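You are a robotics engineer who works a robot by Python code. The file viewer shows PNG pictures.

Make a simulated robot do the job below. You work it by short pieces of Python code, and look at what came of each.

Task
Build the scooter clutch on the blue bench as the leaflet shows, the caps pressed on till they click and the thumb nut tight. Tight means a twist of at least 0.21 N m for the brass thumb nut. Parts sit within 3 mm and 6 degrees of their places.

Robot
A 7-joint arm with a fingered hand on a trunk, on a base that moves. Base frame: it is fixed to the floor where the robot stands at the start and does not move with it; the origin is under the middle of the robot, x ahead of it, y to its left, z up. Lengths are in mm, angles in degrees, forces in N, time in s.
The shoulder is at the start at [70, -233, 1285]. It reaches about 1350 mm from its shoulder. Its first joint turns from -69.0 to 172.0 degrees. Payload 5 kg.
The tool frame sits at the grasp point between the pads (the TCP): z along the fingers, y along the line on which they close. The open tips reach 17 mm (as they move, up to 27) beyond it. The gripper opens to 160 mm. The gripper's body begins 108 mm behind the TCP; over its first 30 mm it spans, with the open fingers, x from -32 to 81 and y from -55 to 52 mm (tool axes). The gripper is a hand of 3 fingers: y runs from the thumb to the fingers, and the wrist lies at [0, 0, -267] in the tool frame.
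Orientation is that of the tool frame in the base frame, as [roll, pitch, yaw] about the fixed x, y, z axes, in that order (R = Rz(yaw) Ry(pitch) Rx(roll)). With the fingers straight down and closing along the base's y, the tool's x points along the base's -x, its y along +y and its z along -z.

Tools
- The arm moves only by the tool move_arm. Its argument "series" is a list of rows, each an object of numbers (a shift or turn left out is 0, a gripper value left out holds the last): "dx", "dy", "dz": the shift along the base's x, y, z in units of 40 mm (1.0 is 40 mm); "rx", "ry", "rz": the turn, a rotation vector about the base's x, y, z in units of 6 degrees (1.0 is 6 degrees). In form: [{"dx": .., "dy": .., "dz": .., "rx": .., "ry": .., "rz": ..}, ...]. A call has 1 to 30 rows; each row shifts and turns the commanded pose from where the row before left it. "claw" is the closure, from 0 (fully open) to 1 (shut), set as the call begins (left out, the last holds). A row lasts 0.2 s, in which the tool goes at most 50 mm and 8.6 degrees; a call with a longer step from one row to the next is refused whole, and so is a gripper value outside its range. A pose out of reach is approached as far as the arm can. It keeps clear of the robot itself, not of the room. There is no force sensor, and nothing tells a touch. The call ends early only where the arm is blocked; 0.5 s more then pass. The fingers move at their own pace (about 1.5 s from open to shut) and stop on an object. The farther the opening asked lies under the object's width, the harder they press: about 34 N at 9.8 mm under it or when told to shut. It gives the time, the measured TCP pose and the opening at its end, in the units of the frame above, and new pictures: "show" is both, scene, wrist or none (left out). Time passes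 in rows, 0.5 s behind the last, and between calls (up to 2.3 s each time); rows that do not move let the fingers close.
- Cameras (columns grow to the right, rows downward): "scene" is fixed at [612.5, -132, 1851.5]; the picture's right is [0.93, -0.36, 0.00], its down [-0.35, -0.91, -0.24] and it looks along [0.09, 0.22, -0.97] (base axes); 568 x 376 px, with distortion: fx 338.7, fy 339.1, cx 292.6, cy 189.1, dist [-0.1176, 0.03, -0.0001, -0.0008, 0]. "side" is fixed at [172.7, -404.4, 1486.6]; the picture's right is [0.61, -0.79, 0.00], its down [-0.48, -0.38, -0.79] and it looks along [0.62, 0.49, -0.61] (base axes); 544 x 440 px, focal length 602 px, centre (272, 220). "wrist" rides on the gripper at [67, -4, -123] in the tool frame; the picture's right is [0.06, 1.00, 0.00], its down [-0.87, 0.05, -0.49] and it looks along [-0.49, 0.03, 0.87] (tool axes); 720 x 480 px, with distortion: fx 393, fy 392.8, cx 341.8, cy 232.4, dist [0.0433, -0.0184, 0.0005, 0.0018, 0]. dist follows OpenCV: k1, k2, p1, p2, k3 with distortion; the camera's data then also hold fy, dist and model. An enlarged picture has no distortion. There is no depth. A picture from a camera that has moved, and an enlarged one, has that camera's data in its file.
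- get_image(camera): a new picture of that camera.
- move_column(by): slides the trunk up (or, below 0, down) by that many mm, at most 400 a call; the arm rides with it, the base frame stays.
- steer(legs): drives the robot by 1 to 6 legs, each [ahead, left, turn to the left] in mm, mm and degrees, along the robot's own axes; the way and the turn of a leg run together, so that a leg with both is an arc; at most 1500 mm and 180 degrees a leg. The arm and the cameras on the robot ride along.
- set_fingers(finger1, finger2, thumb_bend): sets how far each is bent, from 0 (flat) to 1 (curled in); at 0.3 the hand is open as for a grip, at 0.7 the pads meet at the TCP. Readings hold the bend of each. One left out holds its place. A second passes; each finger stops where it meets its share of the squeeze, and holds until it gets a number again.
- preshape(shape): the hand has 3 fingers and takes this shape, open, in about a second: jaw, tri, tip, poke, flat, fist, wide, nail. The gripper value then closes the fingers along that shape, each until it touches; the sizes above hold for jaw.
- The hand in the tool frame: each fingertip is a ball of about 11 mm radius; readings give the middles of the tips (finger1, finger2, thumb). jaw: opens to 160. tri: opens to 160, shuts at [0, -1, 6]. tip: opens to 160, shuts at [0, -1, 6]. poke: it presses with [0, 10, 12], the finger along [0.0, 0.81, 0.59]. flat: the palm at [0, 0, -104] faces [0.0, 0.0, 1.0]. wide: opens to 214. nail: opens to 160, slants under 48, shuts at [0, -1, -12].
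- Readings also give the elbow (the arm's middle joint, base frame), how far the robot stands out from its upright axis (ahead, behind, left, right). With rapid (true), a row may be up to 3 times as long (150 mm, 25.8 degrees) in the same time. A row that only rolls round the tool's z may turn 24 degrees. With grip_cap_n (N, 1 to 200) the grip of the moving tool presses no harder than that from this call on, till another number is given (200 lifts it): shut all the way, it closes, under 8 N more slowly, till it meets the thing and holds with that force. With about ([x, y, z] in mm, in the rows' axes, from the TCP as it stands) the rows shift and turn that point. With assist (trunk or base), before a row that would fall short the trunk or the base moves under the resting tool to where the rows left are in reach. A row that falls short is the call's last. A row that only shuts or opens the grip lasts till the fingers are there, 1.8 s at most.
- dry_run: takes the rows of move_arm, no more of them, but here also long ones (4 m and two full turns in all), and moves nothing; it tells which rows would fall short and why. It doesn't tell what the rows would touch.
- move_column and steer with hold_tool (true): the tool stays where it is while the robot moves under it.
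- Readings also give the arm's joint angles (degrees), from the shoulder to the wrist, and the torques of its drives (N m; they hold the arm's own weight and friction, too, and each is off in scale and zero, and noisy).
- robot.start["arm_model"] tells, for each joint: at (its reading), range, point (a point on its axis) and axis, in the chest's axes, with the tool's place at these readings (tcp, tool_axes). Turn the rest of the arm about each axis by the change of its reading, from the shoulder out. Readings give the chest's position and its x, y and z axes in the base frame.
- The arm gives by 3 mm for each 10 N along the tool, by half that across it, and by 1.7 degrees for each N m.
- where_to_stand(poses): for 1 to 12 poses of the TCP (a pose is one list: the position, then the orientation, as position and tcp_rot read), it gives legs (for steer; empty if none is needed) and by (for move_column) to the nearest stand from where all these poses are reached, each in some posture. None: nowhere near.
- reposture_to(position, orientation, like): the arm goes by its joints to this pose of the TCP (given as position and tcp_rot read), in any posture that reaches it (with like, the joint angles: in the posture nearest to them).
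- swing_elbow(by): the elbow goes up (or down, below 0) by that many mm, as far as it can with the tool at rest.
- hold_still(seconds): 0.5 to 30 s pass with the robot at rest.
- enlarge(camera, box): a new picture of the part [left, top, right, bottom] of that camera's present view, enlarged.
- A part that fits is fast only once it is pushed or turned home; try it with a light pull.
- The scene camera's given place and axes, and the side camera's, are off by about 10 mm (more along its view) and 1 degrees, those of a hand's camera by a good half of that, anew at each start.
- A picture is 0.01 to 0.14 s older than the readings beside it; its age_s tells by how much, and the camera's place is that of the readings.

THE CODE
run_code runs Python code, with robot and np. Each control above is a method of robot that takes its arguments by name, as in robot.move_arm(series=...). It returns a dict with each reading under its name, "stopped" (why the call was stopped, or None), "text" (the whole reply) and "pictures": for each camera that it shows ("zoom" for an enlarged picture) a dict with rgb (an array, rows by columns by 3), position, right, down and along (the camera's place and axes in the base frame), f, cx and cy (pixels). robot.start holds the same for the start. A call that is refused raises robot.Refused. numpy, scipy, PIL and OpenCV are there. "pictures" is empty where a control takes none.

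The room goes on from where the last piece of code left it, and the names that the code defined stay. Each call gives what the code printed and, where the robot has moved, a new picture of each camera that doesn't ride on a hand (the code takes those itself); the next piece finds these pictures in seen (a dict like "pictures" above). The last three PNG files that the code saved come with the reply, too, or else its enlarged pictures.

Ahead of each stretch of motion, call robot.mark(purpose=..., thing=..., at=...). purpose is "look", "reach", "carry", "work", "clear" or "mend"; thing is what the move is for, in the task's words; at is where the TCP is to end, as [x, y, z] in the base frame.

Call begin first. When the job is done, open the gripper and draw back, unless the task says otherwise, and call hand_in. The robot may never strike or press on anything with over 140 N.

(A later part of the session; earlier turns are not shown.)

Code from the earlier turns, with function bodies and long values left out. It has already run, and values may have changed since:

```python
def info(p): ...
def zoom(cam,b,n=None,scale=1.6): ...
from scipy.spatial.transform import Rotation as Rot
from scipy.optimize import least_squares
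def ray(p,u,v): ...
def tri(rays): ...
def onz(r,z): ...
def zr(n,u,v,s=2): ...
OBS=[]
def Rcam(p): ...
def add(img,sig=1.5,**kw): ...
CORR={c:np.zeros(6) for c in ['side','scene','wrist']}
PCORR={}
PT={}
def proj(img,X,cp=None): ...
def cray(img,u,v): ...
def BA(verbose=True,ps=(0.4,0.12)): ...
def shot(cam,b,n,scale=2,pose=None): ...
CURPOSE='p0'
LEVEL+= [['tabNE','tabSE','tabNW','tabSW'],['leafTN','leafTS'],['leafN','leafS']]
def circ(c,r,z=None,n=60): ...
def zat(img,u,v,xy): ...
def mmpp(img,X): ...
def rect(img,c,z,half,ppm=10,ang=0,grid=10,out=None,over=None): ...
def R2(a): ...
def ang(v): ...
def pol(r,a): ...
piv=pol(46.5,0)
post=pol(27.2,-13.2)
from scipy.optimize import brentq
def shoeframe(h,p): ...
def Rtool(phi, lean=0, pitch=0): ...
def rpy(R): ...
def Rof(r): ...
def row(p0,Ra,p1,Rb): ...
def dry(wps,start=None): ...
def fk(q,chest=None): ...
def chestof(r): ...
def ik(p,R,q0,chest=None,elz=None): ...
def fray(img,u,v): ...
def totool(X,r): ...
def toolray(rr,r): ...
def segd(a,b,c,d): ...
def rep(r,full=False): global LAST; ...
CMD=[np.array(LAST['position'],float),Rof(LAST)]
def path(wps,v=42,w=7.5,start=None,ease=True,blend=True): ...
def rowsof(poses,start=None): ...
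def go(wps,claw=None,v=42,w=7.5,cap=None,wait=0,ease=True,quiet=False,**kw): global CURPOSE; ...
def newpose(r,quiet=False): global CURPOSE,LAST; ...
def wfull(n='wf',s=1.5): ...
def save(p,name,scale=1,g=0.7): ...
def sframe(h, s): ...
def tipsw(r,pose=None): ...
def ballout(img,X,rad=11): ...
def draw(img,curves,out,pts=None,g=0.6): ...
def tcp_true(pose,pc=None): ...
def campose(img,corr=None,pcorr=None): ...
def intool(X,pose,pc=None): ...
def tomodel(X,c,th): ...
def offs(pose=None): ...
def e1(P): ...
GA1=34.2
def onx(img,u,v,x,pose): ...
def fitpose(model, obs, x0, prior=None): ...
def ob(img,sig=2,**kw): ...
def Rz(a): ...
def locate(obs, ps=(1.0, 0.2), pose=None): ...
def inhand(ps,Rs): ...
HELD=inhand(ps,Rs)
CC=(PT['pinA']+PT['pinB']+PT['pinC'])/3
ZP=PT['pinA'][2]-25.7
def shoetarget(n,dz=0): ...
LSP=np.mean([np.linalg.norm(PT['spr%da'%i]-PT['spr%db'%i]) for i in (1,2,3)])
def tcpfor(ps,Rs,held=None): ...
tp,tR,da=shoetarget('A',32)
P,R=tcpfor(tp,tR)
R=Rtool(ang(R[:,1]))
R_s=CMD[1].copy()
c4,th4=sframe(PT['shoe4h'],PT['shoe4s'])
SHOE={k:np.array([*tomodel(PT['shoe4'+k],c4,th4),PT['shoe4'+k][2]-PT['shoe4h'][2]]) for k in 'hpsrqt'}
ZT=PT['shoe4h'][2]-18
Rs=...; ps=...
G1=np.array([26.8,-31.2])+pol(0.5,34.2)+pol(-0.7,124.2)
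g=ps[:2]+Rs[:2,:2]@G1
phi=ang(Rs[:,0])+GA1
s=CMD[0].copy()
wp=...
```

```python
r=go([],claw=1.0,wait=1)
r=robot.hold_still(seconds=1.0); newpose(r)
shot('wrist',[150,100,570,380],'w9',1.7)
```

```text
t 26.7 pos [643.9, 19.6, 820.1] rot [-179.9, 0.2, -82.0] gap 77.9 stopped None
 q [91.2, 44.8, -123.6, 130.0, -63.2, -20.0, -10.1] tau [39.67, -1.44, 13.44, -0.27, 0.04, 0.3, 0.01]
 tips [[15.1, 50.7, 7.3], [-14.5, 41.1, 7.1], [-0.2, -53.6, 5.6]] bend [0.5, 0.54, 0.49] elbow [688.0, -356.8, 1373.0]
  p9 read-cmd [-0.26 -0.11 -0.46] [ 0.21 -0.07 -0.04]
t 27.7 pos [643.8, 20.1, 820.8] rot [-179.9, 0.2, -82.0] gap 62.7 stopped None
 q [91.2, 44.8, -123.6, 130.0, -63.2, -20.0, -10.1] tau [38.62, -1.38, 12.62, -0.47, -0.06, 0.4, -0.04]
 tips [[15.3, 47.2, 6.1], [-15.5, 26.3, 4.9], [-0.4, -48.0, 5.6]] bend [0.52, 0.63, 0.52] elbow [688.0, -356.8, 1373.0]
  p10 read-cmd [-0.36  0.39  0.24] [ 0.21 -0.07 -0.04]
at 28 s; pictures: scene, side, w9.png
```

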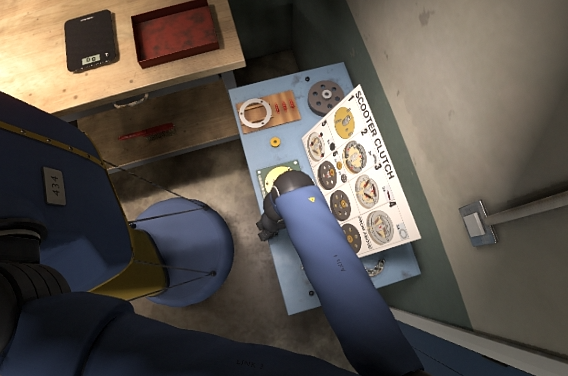

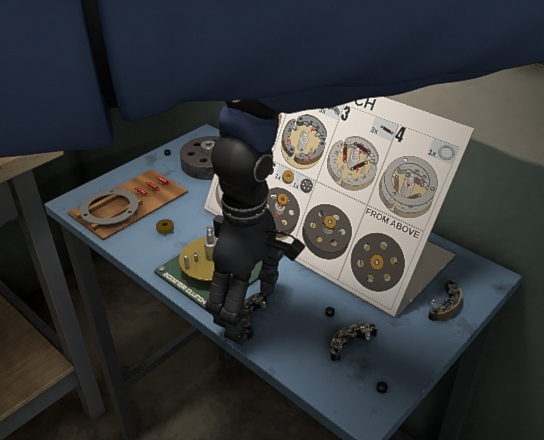

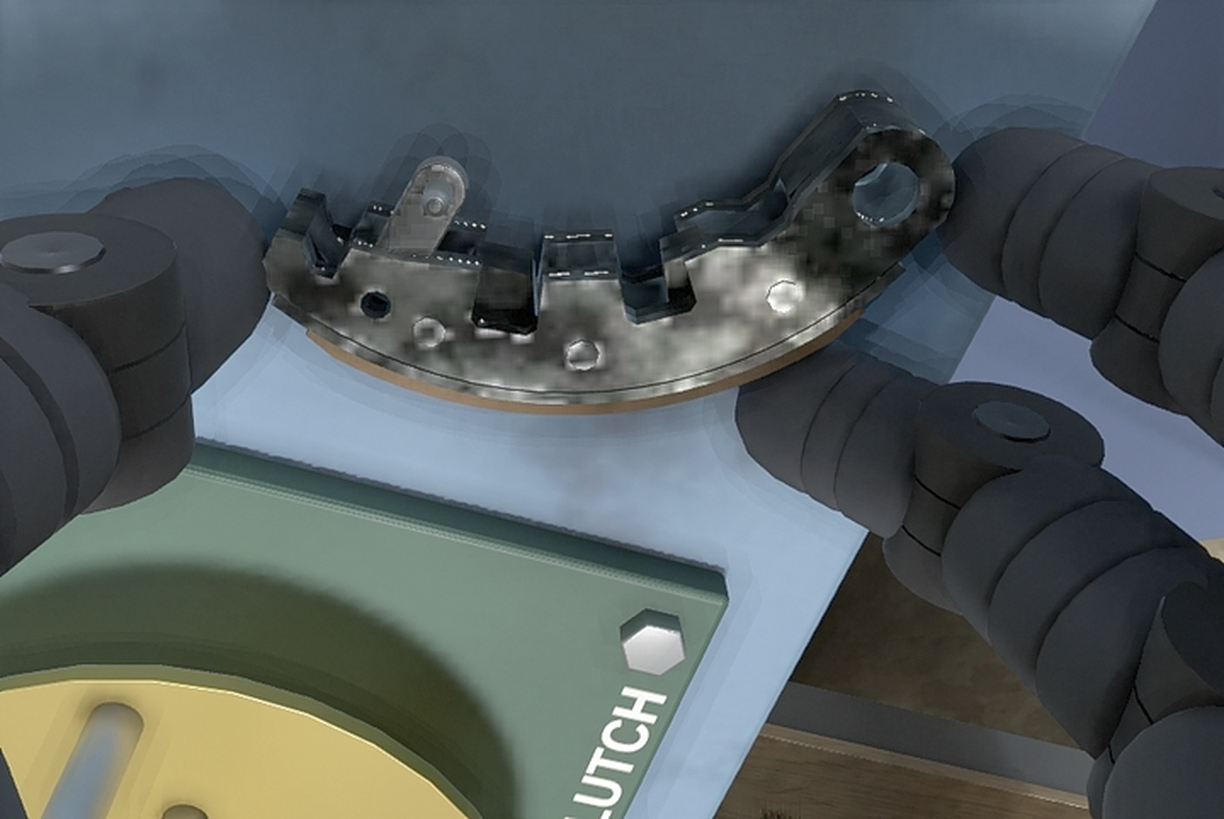

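```python
robot.mark(purpose='carry',thing='clutch shoe',at=[669,169,854])
r=go([(CMD[0]+[0,0,25],CMD[1])],v=9)
shot('wrist',[150,100,570,380],'w10',1.7)
shot('side',[205,260,295,340],'s10',2)
```

```text
t 29.2 pos [644.8, 21.4, 846.5] rot [-179.9, 0.2, -82.0] gap 0.0 stopped None
 q [93.8, 45.0, -123.4, 131.7, -64.4, -18.1, -8.4] tau [38.88, -2.32, 13.15, -1.02, 0.1, 0.38, 0.0]
 tips [[14.7, 10.3, 6.2], [-14.9, 5.7, 6.3], [-0.1, -12.6, 4.8]] bend [0.7, 0.71, 0.7] elbow [687.3, -360.6, 1390.2]
  p11 read-cmd [0.64 1.69 0.94] [ 0.21 -0.07 -0.04]
at 29 s; pictures: scene, side, w10.png, s10.png
```

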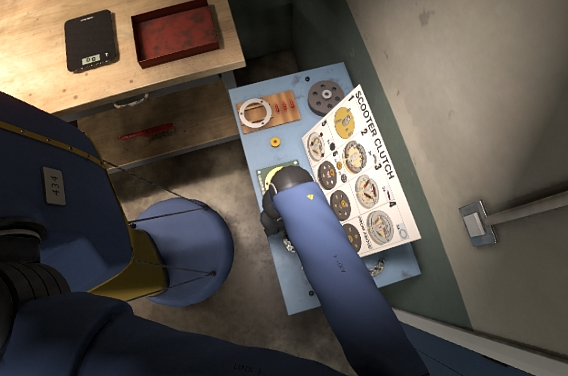

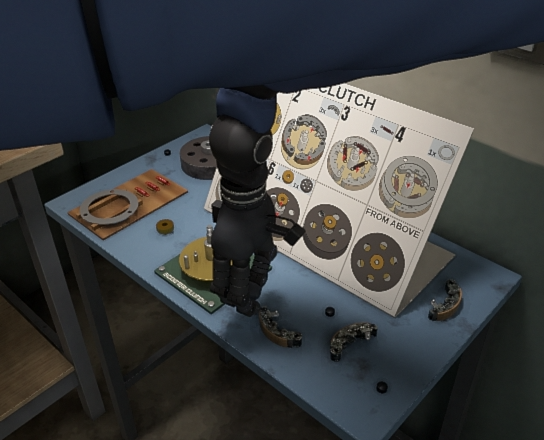

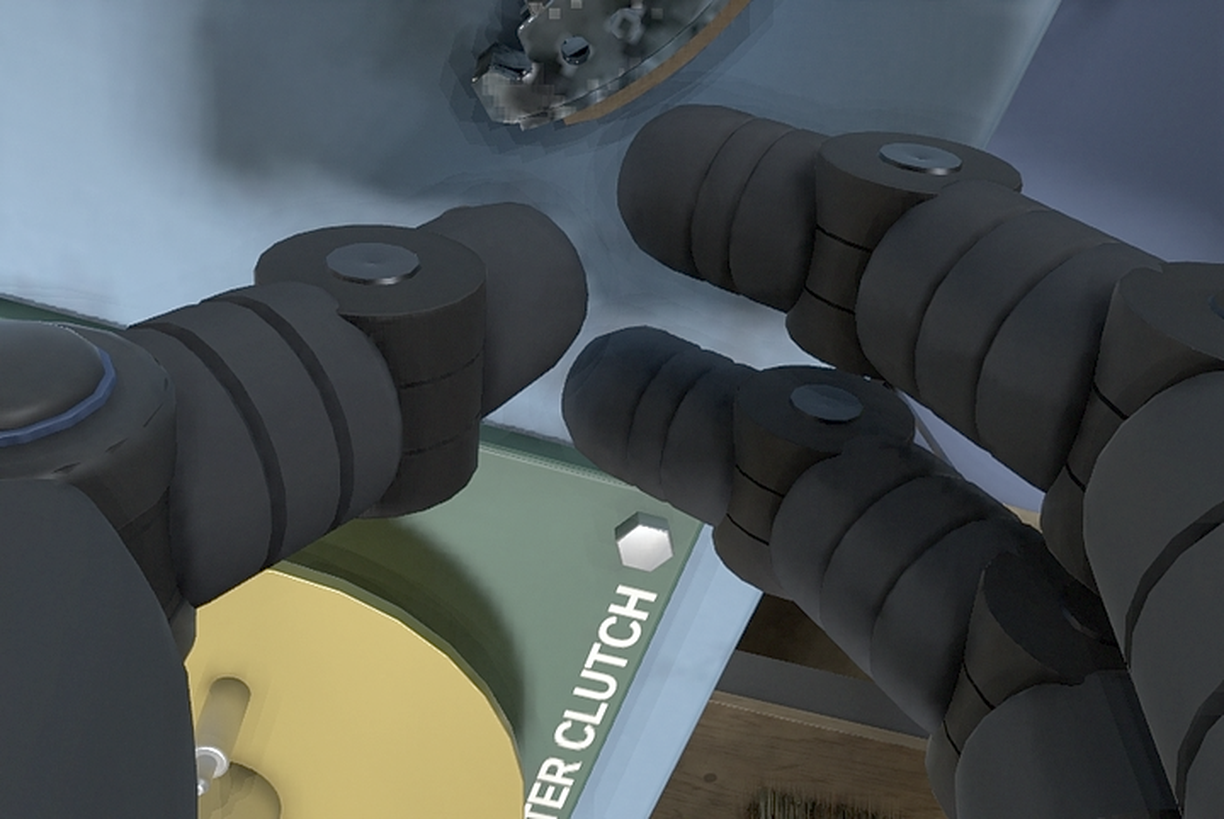

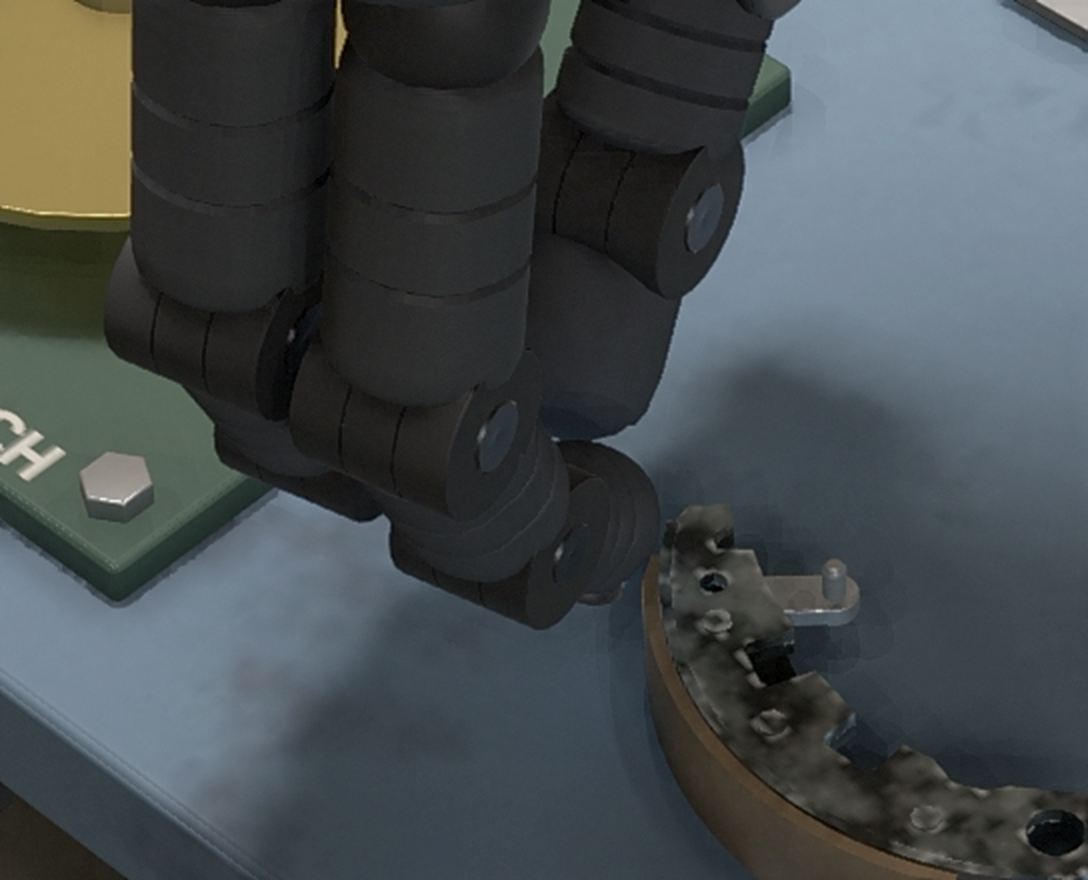

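```python
shot('side',[250,290,390,375],'s11',2)
shot('wrist',[0,0,720,480],'w11',1.7)
```

```text
at 29 s; pictures: s11.png, w11.png
```

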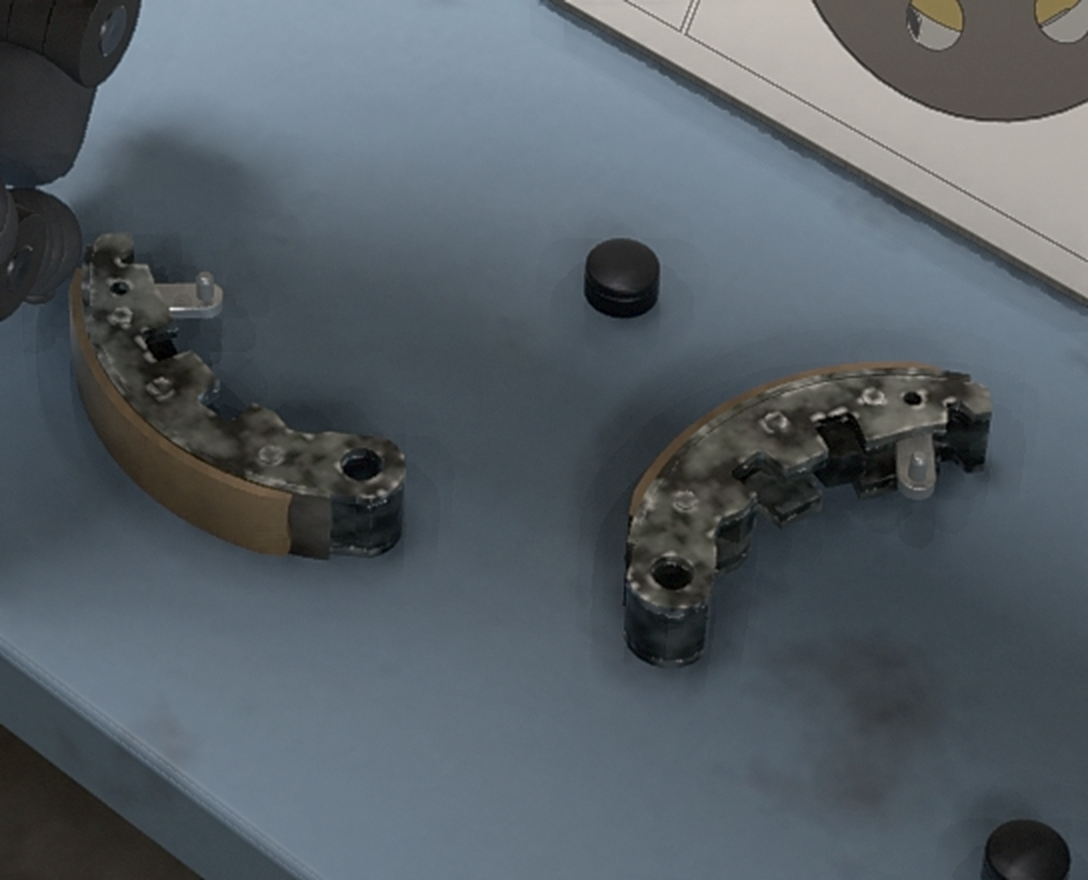

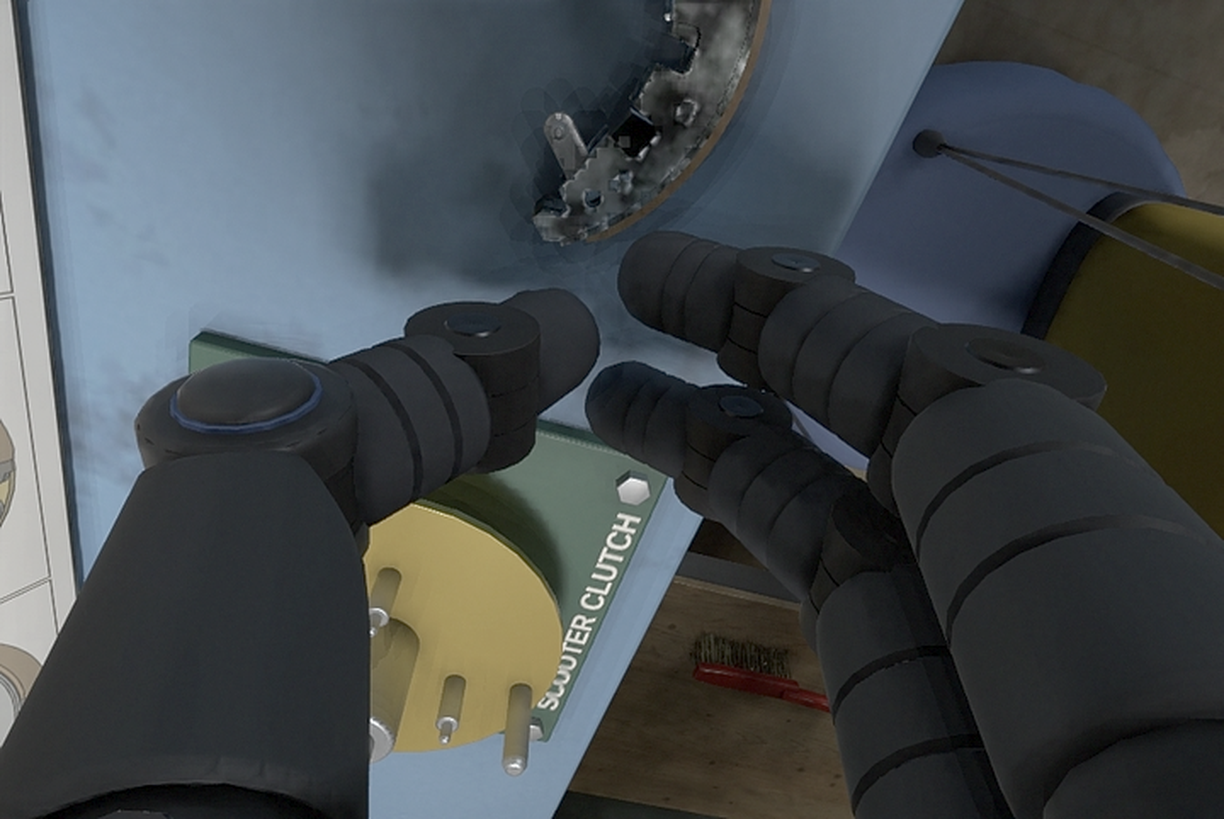

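```python
def guess(img,h,s):
    a=onz(cray(img,*h),ZT+18); b=onz(cray(img,*s),ZT+18); c,th=sframe(a,b); return np.array([*c,ZT+18]),Rz(th)
FLAT=[5,5,0.2,.2,.2,5]
S1=fitpose(SHOE,ob('s11',h=(361,463),s=(120,288),p=(205,277),r=(160,388),q=(271,455),t=(121,317)),guess('s11',(361,463),(120,288)),prior=FLAT)
S2=fitpose(SHOE,ob('s11',h=(672,572),s=(912,398),p=(919,455),r=(775,422),q=(684,501),t=(873,397)),guess('s11',(672,572),(912,398)),prior=FLAT)
def W(S,m): return S[0][:2]+S[1][:2,:2]@np.asarray(m)[:2]
for S in (S1,S2): print(S[0],ang(S[1][:,0]),'hole',W(S,piv),'corner',W(S,(-9.3,-53.2)))
print(PT['shoe2h'])
def pinch(S,psi,G):
    g=W(S,G); phi=ang(S[1][:,0])+psi; return g,phi
g,phi=pinch(S1,34.2,(26.8,-31.2)); R=Rtool(phi); print(g,phi)
for t in ([15,61,0],[-15,61,0],[0,-62,0]): print(g+(R@t)[:2])
```

```text
fit rms 0.26 max 0.64 dx [-0.17 -0.2  -0.   -0.03 -0.    0.08] sd [0.27 0.34 0.2  0.19 0.2  0.41]
fit rms 0.25 max 0.59 dx [-0.   -0.1   0.   -0.02 -0.01  0.  ] sd [0.37 0.22 0.2  0.2  0.19 0.4 ]
[684.15 -42.32 818.56] -146.34136440376847 hole [645.45 -68.09] corner [662.41   7.12]
[ 681.   -169.06  818.56] 118.54437784692867 hole [ 658.78 -128.21] corner [ 732.18 -151.81]
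[ 658.82 -128.05  818.5 ]
[644.55 -31.2 ] -112.14136440376846
[635.46 -93.36]
[607.67 -82.05]
[667.92  26.23]
at 29 s; pictures: none, as the robot has not moved
```

```python
G1=(26.6,-30.8); GA1=34.75
g,phi=pinch(S1,GA1,G1)
robot.mark(purpose='mend',thing='clutch shoe',at=[float(g[0]),float(g[1]),820])
r=go([(np.array([*g,850]),Rtool(phi)),(np.array([*g,ZT+19.8]),Rtool(phi))],claw=1-100/160,v=12,w=8)
shot('wrist',[150,100,570,380],'w12',1.7)
```

```text
t 32.1 pos [644.9, -30.6, 820.1] rot [179.9, 0.3, -21.6] gap 97.8 stopped None
 q [92.3, 51.6, -124.3, 130.8, -63.5, -19.5, -76.5] tau [36.58, -1.0, 13.16, -0.39, 0.15, 0.25, 0.07]
 tips [[15.0, 59.7, 5.8], [-14.9, 59.7, 5.5], [0.4, -62.2, 5.2]] bend [0.45, 0.45, 0.46] elbow [644.4, -409.4, 1375.0]
  p12 read-cmd [-0.04  0.82 -0.26] [ 0.02  0.32 -0.01]
at 32 s; pictures: scene, side, w12.png
```

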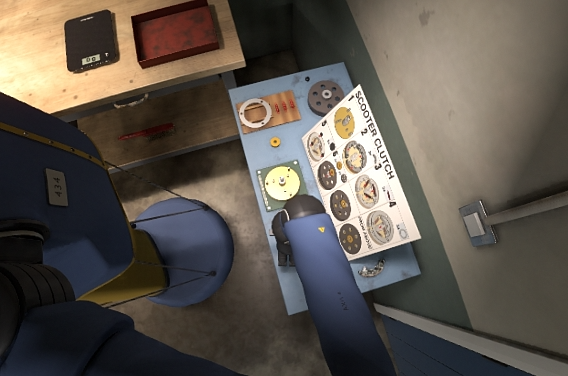

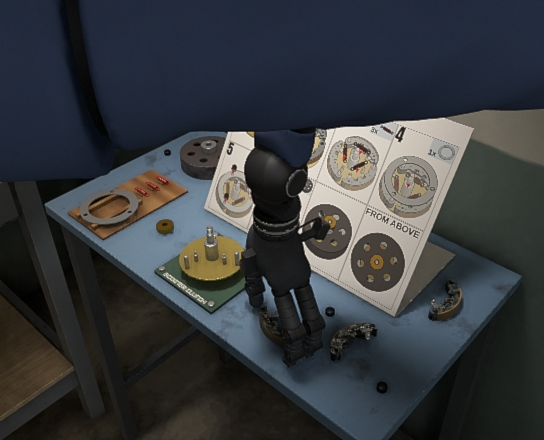

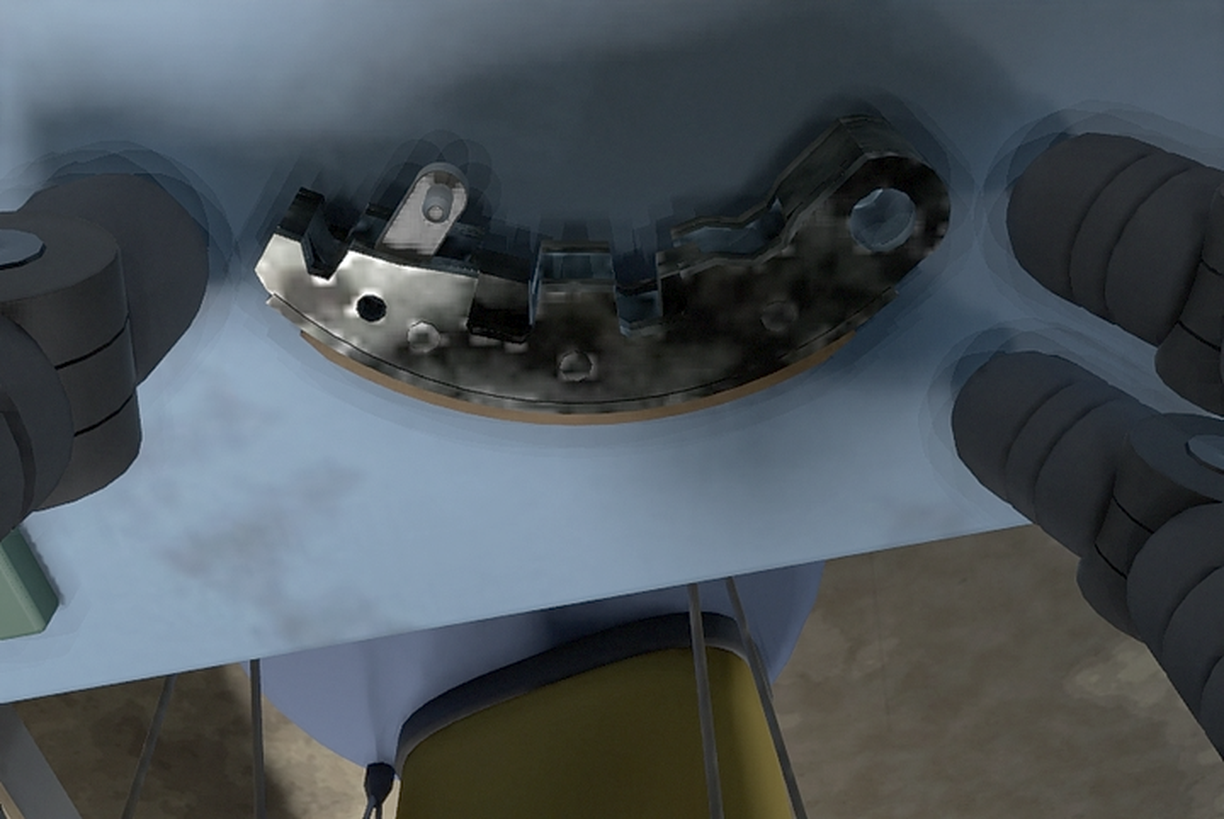

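```python
def relfit(img,S,**kw):
    ps,Rs=fitpose(SHOE,ob(img,**kw),S,prior=[5,5,3,.3,.3,5])
    H=inhand(ps,Rs)
    print('hole',H[0]+H[1]@SHOE['h'],'corner',H[0]+H[1]@np.array([-9.3,-53.2,0]),'world shift',ps-S[0]); return H
H=relfit('w12',S1,h=(883,217),s=(371,307),p=(436,212),r=(576,366),q=(779,316),t=(423,337))
print('wanted hole',R2(-GA1)@(piv-G1),'corner',R2(-GA1)@(np.array([-9.3,-53.2])-G1))
```

```text
fit rms 0.34 max 0.8 dx [1.21 2.69 0.35 0.02 0.01 0.04] sd [0.26 0.24 0.57 0.29 0.29 0.29]
hole [14.48 31.73  1.16] corner [  2.51 -44.43   1.11] world shift [1.21 2.69 0.35]
wanted hole [33.91 13.96] corner [-42.27   2.06]
at 32 s; pictures: none, as the robot has not moved
```

```python
r=robot.set_fingers(finger1=0.522,thumb_bend=0.515); newpose(r)
r=robot.hold_still(seconds=0.6); newpose(r)
shot('wrist',[150,100,570,380],'w13',1.7)
```

```text
t 33.4 pos [644.9, -30.6, 820.1] rot [179.9, 0.3, -21.6] gap 70.9 stopped None
 q [92.3, 51.7, -124.3, 130.8, -63.4, -19.5, -76.5] tau [36.31, -1.77, 13.2, -0.08, 0.04, 0.34, 0.01]
 tips [[15.2, 39.6, 6.2], [-14.9, 59.7, 5.5], [0.2, -45.1, 3.4]] bend [0.56, 0.45, 0.53] elbow [645.3, -408.5, 1372.6]
  p13 read-cmd [-0.04  0.82 -0.26] [ 0.02  0.32 -0.01]
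t 34.0 pos [644.9, -30.5, 820.1] rot [179.9, 0.3, -21.6] gap 83.3 stopped None
 q [92.3, 51.7, -124.3, 130.8, -63.4, -19.5, -76.5] tau [36.72, -1.59, 12.86, -0.36, 0.02, 0.32, 0.06]
 tips [[14.7, 46.7, 5.3], [-14.9, 59.7, 5.5], [0.0, -50.1, 4.3]] bend [0.52, 0.45, 0.51] elbow [646.8, -410.7, 1374.7]
  p14 read-cmd [-0.04  0.92 -0.26] [ 0.02  0.32 -0.01]
at 34 s; pictures: scene, side, w13.png
```

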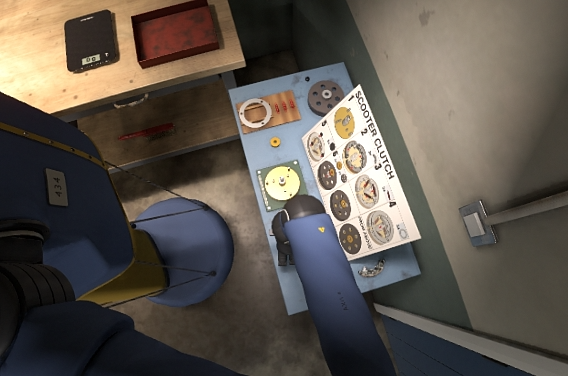

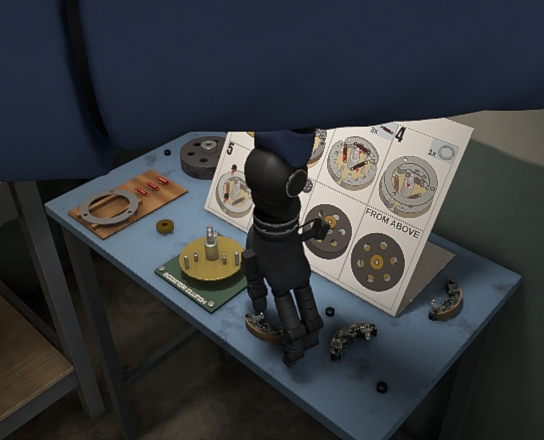

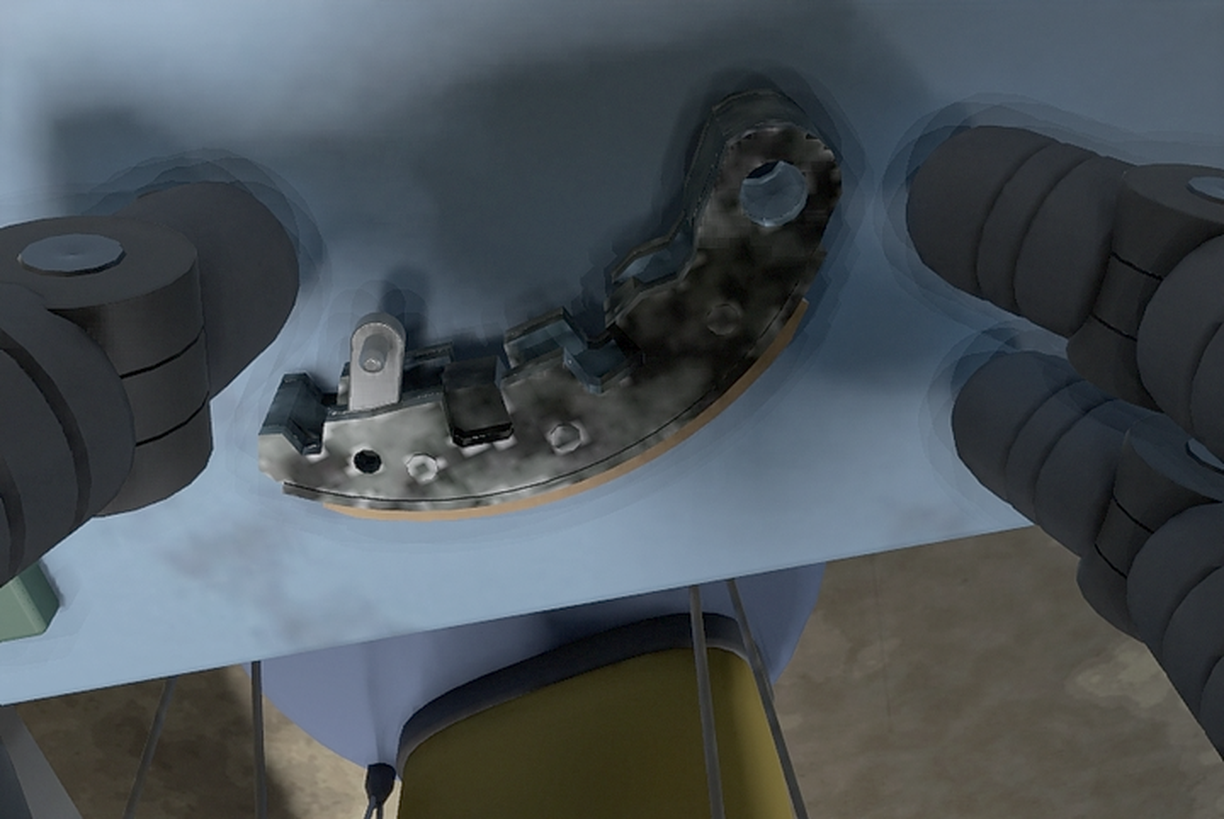

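```python
print('shut D',onx('w11',472,325,12.7,'p11'),'M',onx('w11',246,398,17.5,'p11'),'f1 D',onx('w11',794,262,27,'p11'),'f1 M',onx('w11',1003,352,29.4,'p11'))
print('w7 D',onx('w7',366,320,12.7,'p7'),'M',onx('w7',122,408,17.5,'p7'))
for n in ('hth','hthd','hthm','hf1','hf1d','hf1m'): print(n,intool(PT[n],'p2'))
def thumbpts(yt):
    k=(yt+12.6)/(-40+12.6)
    D=np.array([0,-25.5,-17])*(1-k)+np.array([0,-48.5,-17.5])*k; M=np.array([0,-52,-55])*(1-k)+np.array([0,-68,-59])*k
    return np.array([0,yt,5.2]),D,M
def shaftdist(X):
    r=np.hypot(X[:,0],X[:,1]); h=X[:,2]
    d=lambda R,H: np.hypot(np.maximum(r-R,0),np.maximum(h-H,0))
    return np.minimum(np.minimum(d(10.9,31.2),d(6,48.6)),d(5.4,63.5))
def clear(thg,beta,pitch,lean,alpha,op=3,hT=14):
    Tc=pol(27.2,-thg); R=Rtool(-thg-beta,lean,pitch)
    tcp=np.array([*Tc,hT])-R@np.array([0,-20.6,5.2])
    T,D,M=[tcp+R@p for p in thumbpts(-20.6-op)]
    sw=lambda X: np.array([*(piv+R2(alpha)@(X[:2]-piv)),X[2]])
    T,D,M=sw(T),sw(D),sw(M); s=np.linspace(0,1,30)[:,None]
    return min((shaftdist(T+(D-T)*s)-12).min(),(shaftdist(D[None])-14.5).min(),(shaftdist(D+(M-D)*s)-13).min(),(shaftdist(M[None])-18.5).min())
for b,pi_,le in [(0,0,0),(10,0,0),(-10,0,0),(0,-7,0),(0,7,0),(10,-7,0),(-10,-7,0),(8,-6,3),(-8,-6,3)]:
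    print(b,pi_,le,[round(clear(52,b,pi_,le,a),1) for a in (0,10,15,18,20,22,25,30)])
```

```text
shut D [ 12.7  -27.27 -15.4 ] M [ 17.5  -50.73 -53.71] f1 D [ 27.    30.25 -10.47] f1 M [ 29.4   45.66 -50.89]
w7 D [ 12.7  -44.92 -19.64] M [ 17.5  -62.07 -60.34]
hth [  0.41 -40.52   6.76]
hthd [ 13.47 -49.28 -18.21]
hthm [ 19.22 -69.82 -60.09]
hf1 [15.2  28.16  7.02]
hf1d [ 27.48  45.71 -14.2 ]
hf1m [ 29.83  55.69 -59.4 ]
0 0 0 [np.float64(-13.0), np.float64(-12.3), np.float64(-8.4), np.float64(-6.1), np.float64(-4.6), np.float64(-3.8), np.float64(-2.5), np.float64(0.3)]
10 0 0 [np.float64(-13.0), np.float64(-13.0), np.float64(-11.8), np.float64(-9.9), np.float64(-8.4), np.float64(-7.1), np.float64(-5.6), np.float64(-3.8)]
-10 0 0 [np.float64(-13.0), np.float64(-7.1), np.float64(-3.4), np.float64(-1.4), np.float64(-0.5), np.float64(0.6), np.float64(2.4), np.float64(5.6)]
0 -7 0 [np.float64(-13.0), np.float64(-6.5), np.float64(-2.8), np.float64(-1.1), np.float64(-0.1), np.float64(1.0), np.float64(2.9), np.float64(6.2)]
0 7 0 [np.float64(-13.0), np.float64(-13.0), np.float64(-12.5), np.float64(-10.8), np.float64(-9.4), np.float64(-8.0), np.float64(-6.3), np.float64(-4.8)]
10 -7 0 [np.float64(-13.0), np.float64(-11.9), np.float64(-8.2), np.float64(-5.9), np.float64(-4.5), np.float64(-3.7), np.float64(-2.3), np.float64(0.5)]
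-10 -7 0 [np.float64(-8.7), np.float64(-2.0), np.float64(1.6), np.float64(3.8), np.float64(5.2), np.float64(6.6), np.float64(8.6), np.float64(12.2)]
8 -6 3 [np.float64(-13.0), np.float64(-9.8), np.float64(-5.9), np.float64(-3.6), np.float64(-2.2), np.float64(-1.4), np.float64(0.1), np.float64(3.0)]
-8 -6 3 [np.float64(-9.8), np.float64(-2.5), np.float64(1.4), np.float64(3.3), np.float64(4.4), np.float64(5.7), np.float64(7.6), np.float64(11.1)]
at 34 s; pictures: none, as the robot has not moved
```

```python
def postclear(thg,beta,alpha,op=3):
    Tc=pol(27.2,-thg)-pol(op,-thg-beta); T=piv+R2(alpha)@(Tc-piv); return np.linalg.norm(T-post)-11.5-3.6
for thg in (40,52):
  for b,pi_,le in [(0,-9,0),(-5,-9,0),(-8,-9,0)]:
    print(thg,b,pi_,le,[round(float(clear(thg,b,pi_,le,a,hT=16)),1) for a in (10,15,18,20,22,25)],round(postclear(thg,b,20),1))
S1=fitpose(SHOE,ob('w13',h=(773,194),s=(367,461),p=(373,354),r=(565,437),q=(722,319),t=(423,467)),guess('w13',(773,194),(367,461)),prior=FLAT)
print(S1[0],ang(S1[1][:,0]))
shot('side',[230,295,300,352],'s13',2)
```

```text
40 0 -9 0 [-4.1, -0.2, 2.1, 3.4, 4.7, 6.7] 2.9
40 -5 -9 0 [-2.0, 1.2, 3.1, 4.4, 5.7, 7.7] 3.1
40 -8 -9 0 [-1.5, 1.7, 3.7, 5.0, 6.4, 8.4] 3.3
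52 0 -9 0 [-4.9, -1.1, 1.2, 2.7, 3.8, 5.6] 7.6
52 -5 -9 0 [-2.2, 1.6, 3.9, 5.3, 6.5, 8.4] 7.9
52 -8 -9 0 [-1.0, 2.4, 4.5, 5.9, 7.3, 9.4] 8.0
fit rms 0.99 max 3.78 dx [ 0.13 -0.08  0.01  0.03  0.06 -0.28] sd [0.18 0.25 0.19 0.2  0.2  0.3 ]
[677.36 -13.46 818.56] -120.94300249261721
at 34 s; pictures: s13.png
```

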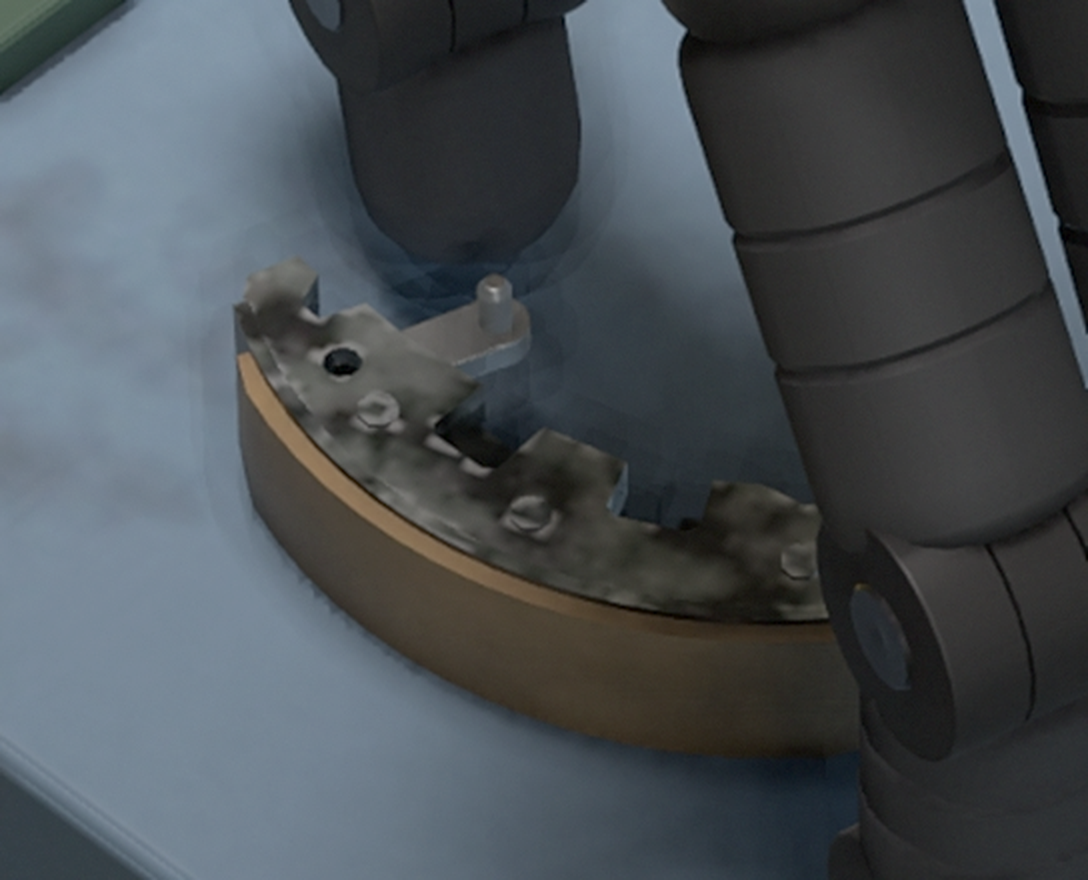

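```python
S1=fitpose(SHOE,ob('s13',h=(0,0))[:0]+ob('s13',s=(341,361),p=(493,284),r=(530,515),q=(797,560),t=(377,409))+ob('w13',sig=12,h=(773,194),s=(367,461)),S1,prior=FLAT)
THG,BET,PIT=52,5,-8
def radial(S,h=21.2):
    th=ang(S[1][:,0]); R=Rtool(th-THG+BET,0,PIT); Tc=W(S,pol(27.2,-THG))
    p=np.array([*Tc,0])-R@np.array([0,-20.6,5.2]); p[2]=ZT+h; return p,R
P,R=radial(S1); print(P,rpy(R))
robot.mark(purpose='mend',thing='clutch shoe',at=[float(v) for v in P])
s=CMD[0].copy()
r=go([(s+[0,0,27],CMD[1])],v=14,ease=False,quiet=True)
r=go([(P+[0,0,29],R)],claw=1-35/160,w=7,quiet=False)
shot('wrist',[150,40,570,320],'w15',1.7)
```

```text
fit rms 0.75 max 1.88 dx [-0.72 -2.27 -0.07 -0.05 -0.06  0.12] sd [0.2  0.28 0.2  0.19 0.2  0.33]
[629.36 -22.77 821.76] [180.    -8.   -77.83]
  p15 read-cmd [0.46 0.12 0.64] [ 0.02  0.32 -0.01]
t 37.2 pos [629.0, -21.0, 849.8] rot [179.9, -7.7, -77.7] gap 35.5 stopped None
 q [93.0, 44.2, -122.9, 134.3, -73.7, -20.5, -6.6] tau [39.12, -1.3, 12.09, -0.64, -0.39, 0.32, -0.03]
 tips [[15.1, 27.7, 6.8], [-15.1, 28.0, 6.1], [-0.1, -29.9, 5.1]] bend [0.61, 0.61, 0.61] elbow [687.2, -353.5, 1384.3]
  p16 read-cmd [-0.36  1.77 -0.96] [0.27 0.16 0.11]
at 37 s; pictures: scene, side, w15.png
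```

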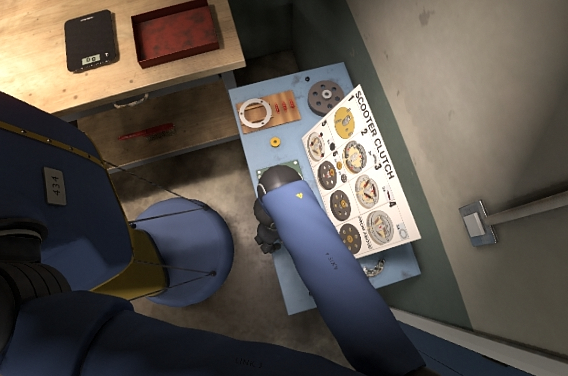

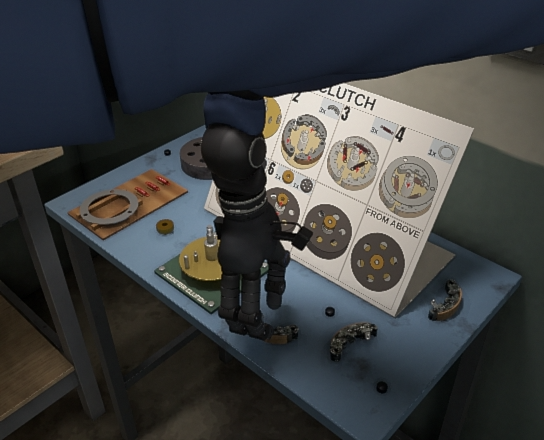

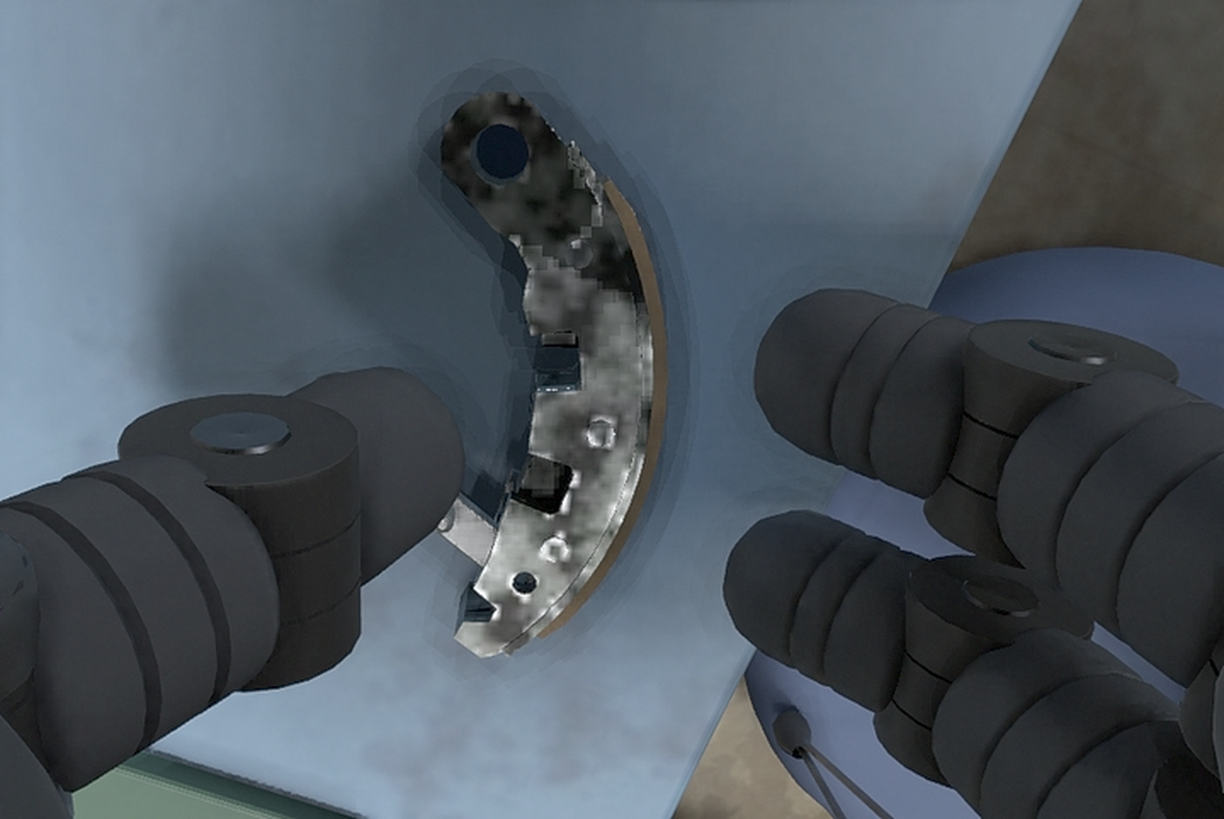

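```python
add('s13',shoe5s=(341,361),shoe5p=(493,284),shoe5r=(530,515),shoe5q=(797,560),shoe5t=(377,409))
add('w13',sig=2,shoe5h=(773,194),shoe5s=(367,461),shoe5p=(373,354),shoe5r=(565,437),shoe5q=(722,319),shoe5t=(423,467))
add('w15',sig=2,shoe5h=(502,152),shoe5s=(524,582),shoe5r=(600,433),shoe5q=(579,253),shoe5t=(554,548))
LEVEL[7]+=['shoe5h','shoe5s']
BA(verbose=['shaft','shoe5'],ps=(0.8,0.15)); print('true-cmd',offs())
c,th=sframe(PT['shoe5h'],PT['shoe5s']); ZT=PT['shoe5h'][2]-18; S1=(np.array([*c,ZT+18]),Rz(th))
P,R=radial(S1); print(P,rpy(R),CMD[0])
```

```text
side [-5.92  1.75 -2.96 -0.28 -0.19  0.61] +- [1.98 1.68 2.27 0.09 0.13 0.1 ]
scene [-2.57  3.09  7.39  0.5   0.47 -0.26] +- [2.73 2.38 2.5  0.13 0.15 0.13]
wrist [-7.    7.75 -4.43  0.1   0.64 -0.35] +- [0.58 0.63 1.11 0.11 0.12 0.14]
p0 [-0.09  0.35 -0.09 -0.01  0.07 -0.03]
p1 [-0.67 -0.76 -0.29  0.   -0.01  0.04]
p14 [-0.25 -1.25 -0.13 -0.02 -0.03  0.  ]
p16 [-0.46  0.28 -0.16  0.    0.01  0.06]
p2 [-0.16  0.34  0.75 -0.03 -0.02  0.11]
p4 [ 0.73 -0.27 -0.09 -0.02  0.03 -0.05]
p5 [ 1.02  1.73  0.26  0.   -0.01  0.01]
p7 [ 0.14 -0.21 -0.13  0.01  0.09 -0.06]
shaft [687.41 133.28 897.62] [0.46 0.47 1.2 ]
shoe5h [652.87 -55.06 818.58] [0.57 0.55 1.2 ]
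shoe5p [647.92  -1.25 820.33] [0.51 0.51 1.26]
shoe5q [638.69 -45.16 818.85] [0.53 0.5  1.22]
shoe5r [628.02 -21.22 818.57] [0.51 0.49 1.23]
shoe5s [632.4    5.48 818.6 ] [0.47 0.46 1.2 ]
shoe5t [629.44  -1.45 818.96] [0.49 0.48 1.23]
true-cmd (array([-0.83,  2.05, -1.11]), array([0.27, 0.17, 0.17]))
[629.41 -22.17 821.78] [180.   -8.  -77.8] [629.36 -22.77 850.76]
at 37 s; pictures: none, as the robot has not moved
```

```python
r=go([(P+[0.3,-1.0,0.3],R)],v=11,quiet=True)
r=go([],claw=1.0,wait=1,cap=25)
r=robot.hold_still(seconds=0.6); newpose(r)
shot('wrist',[150,40,570,320],'w17',1.7)
```

```text
p17 read-cmd [ 0.99 -0.23  0.32] [0.25 0.26 0.27]
t 39.8 pos [630.9, -23.2, 822.3] rot [179.8, -7.7, -77.5] gap 15.6 stopped None
 q [90.9, 43.7, -124.4, 132.1, -71.6, -22.8, -8.4] tau [38.98, -1.49, 12.57, 0.2, -0.38, 0.32, 0.08]
 tips [[15.2, 16.8, 6.0], [-14.2, 16.7, 5.7], [0.1, -19.4, 3.7]] bend [0.67, 0.67, 0.66] elbow [691.5, -346.8, 1367.7]
  p18 read-cmd [ 1.19 -0.03  0.22] [0.25 0.26 0.27]
t 40.4 pos [630.9, -22.9, 822.3] rot [179.8, -7.7, -77.5] gap 15.6 stopped None
 q [90.9, 43.7, -124.4, 132.1, -71.6, -22.8, -8.4] tau [39.56, -0.54, 12.51, 0.82, -0.42, 0.37, 0.11]
 tips [[15.2, 16.8, 6.0], [-14.2, 16.7, 5.7], [-0.5, -18.1, 3.4]] bend [0.67, 0.67, 0.66] elbow [691.5, -346.8, 1367.7]
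  p19 read-cmd [1.19 0.27 0.22] [0.25 0.26 0.27]
at 40 s; pictures: scene, side, w17.png
```

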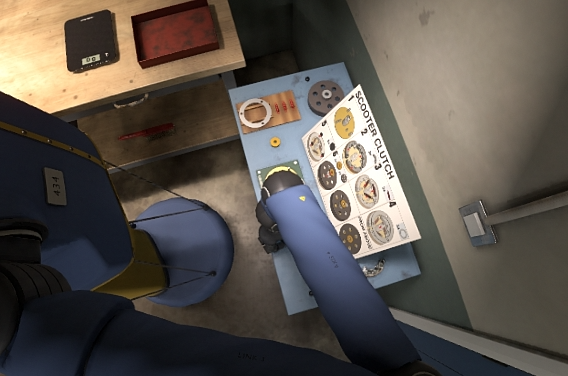

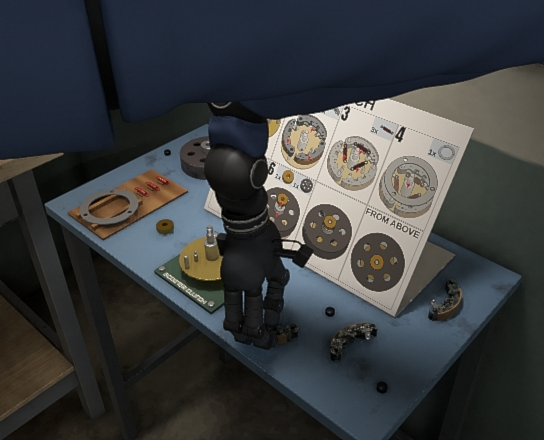

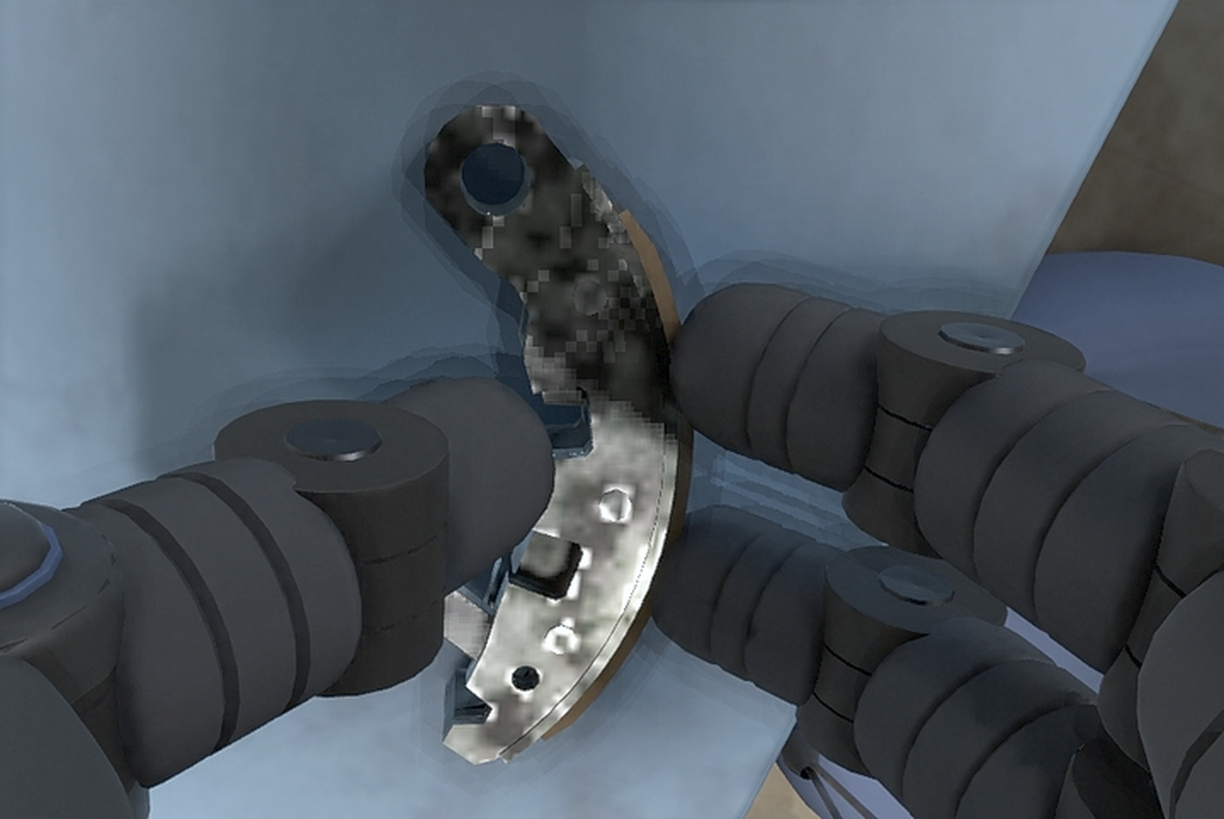

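```python
robot.mark(purpose='carry',thing='clutch shoe',at=[676,188,855])
r=go([(CMD[0]+[0,0,25],CMD[1])],v=9)
shot('wrist',[150,40,570,320],'w20',1.7)
shot('side',[225,280,305,345],'s20',2)
```

```text
t 41.7 pos [630.2, -23.1, 847.4] rot [179.8, -7.7, -77.5] gap 15.6 stopped None
 q [93.0, 44.1, -123.3, 134.0, -73.3, -20.7, -6.9] tau [39.5, -2.06, 12.53, -0.69, -0.56, 0.33, 0.04]
 tips [[15.2, 16.8, 6.0], [-14.2, 16.7, 5.7], [-0.5, -18.1, 3.4]] bend [0.67, 0.67, 0.66] elbow [691.2, -352.1, 1382.3]
  p20 read-cmd [0.49 0.07 0.32] [0.25 0.26 0.27]
at 42 s; pictures: scene, side, w20.png, s20.png
```

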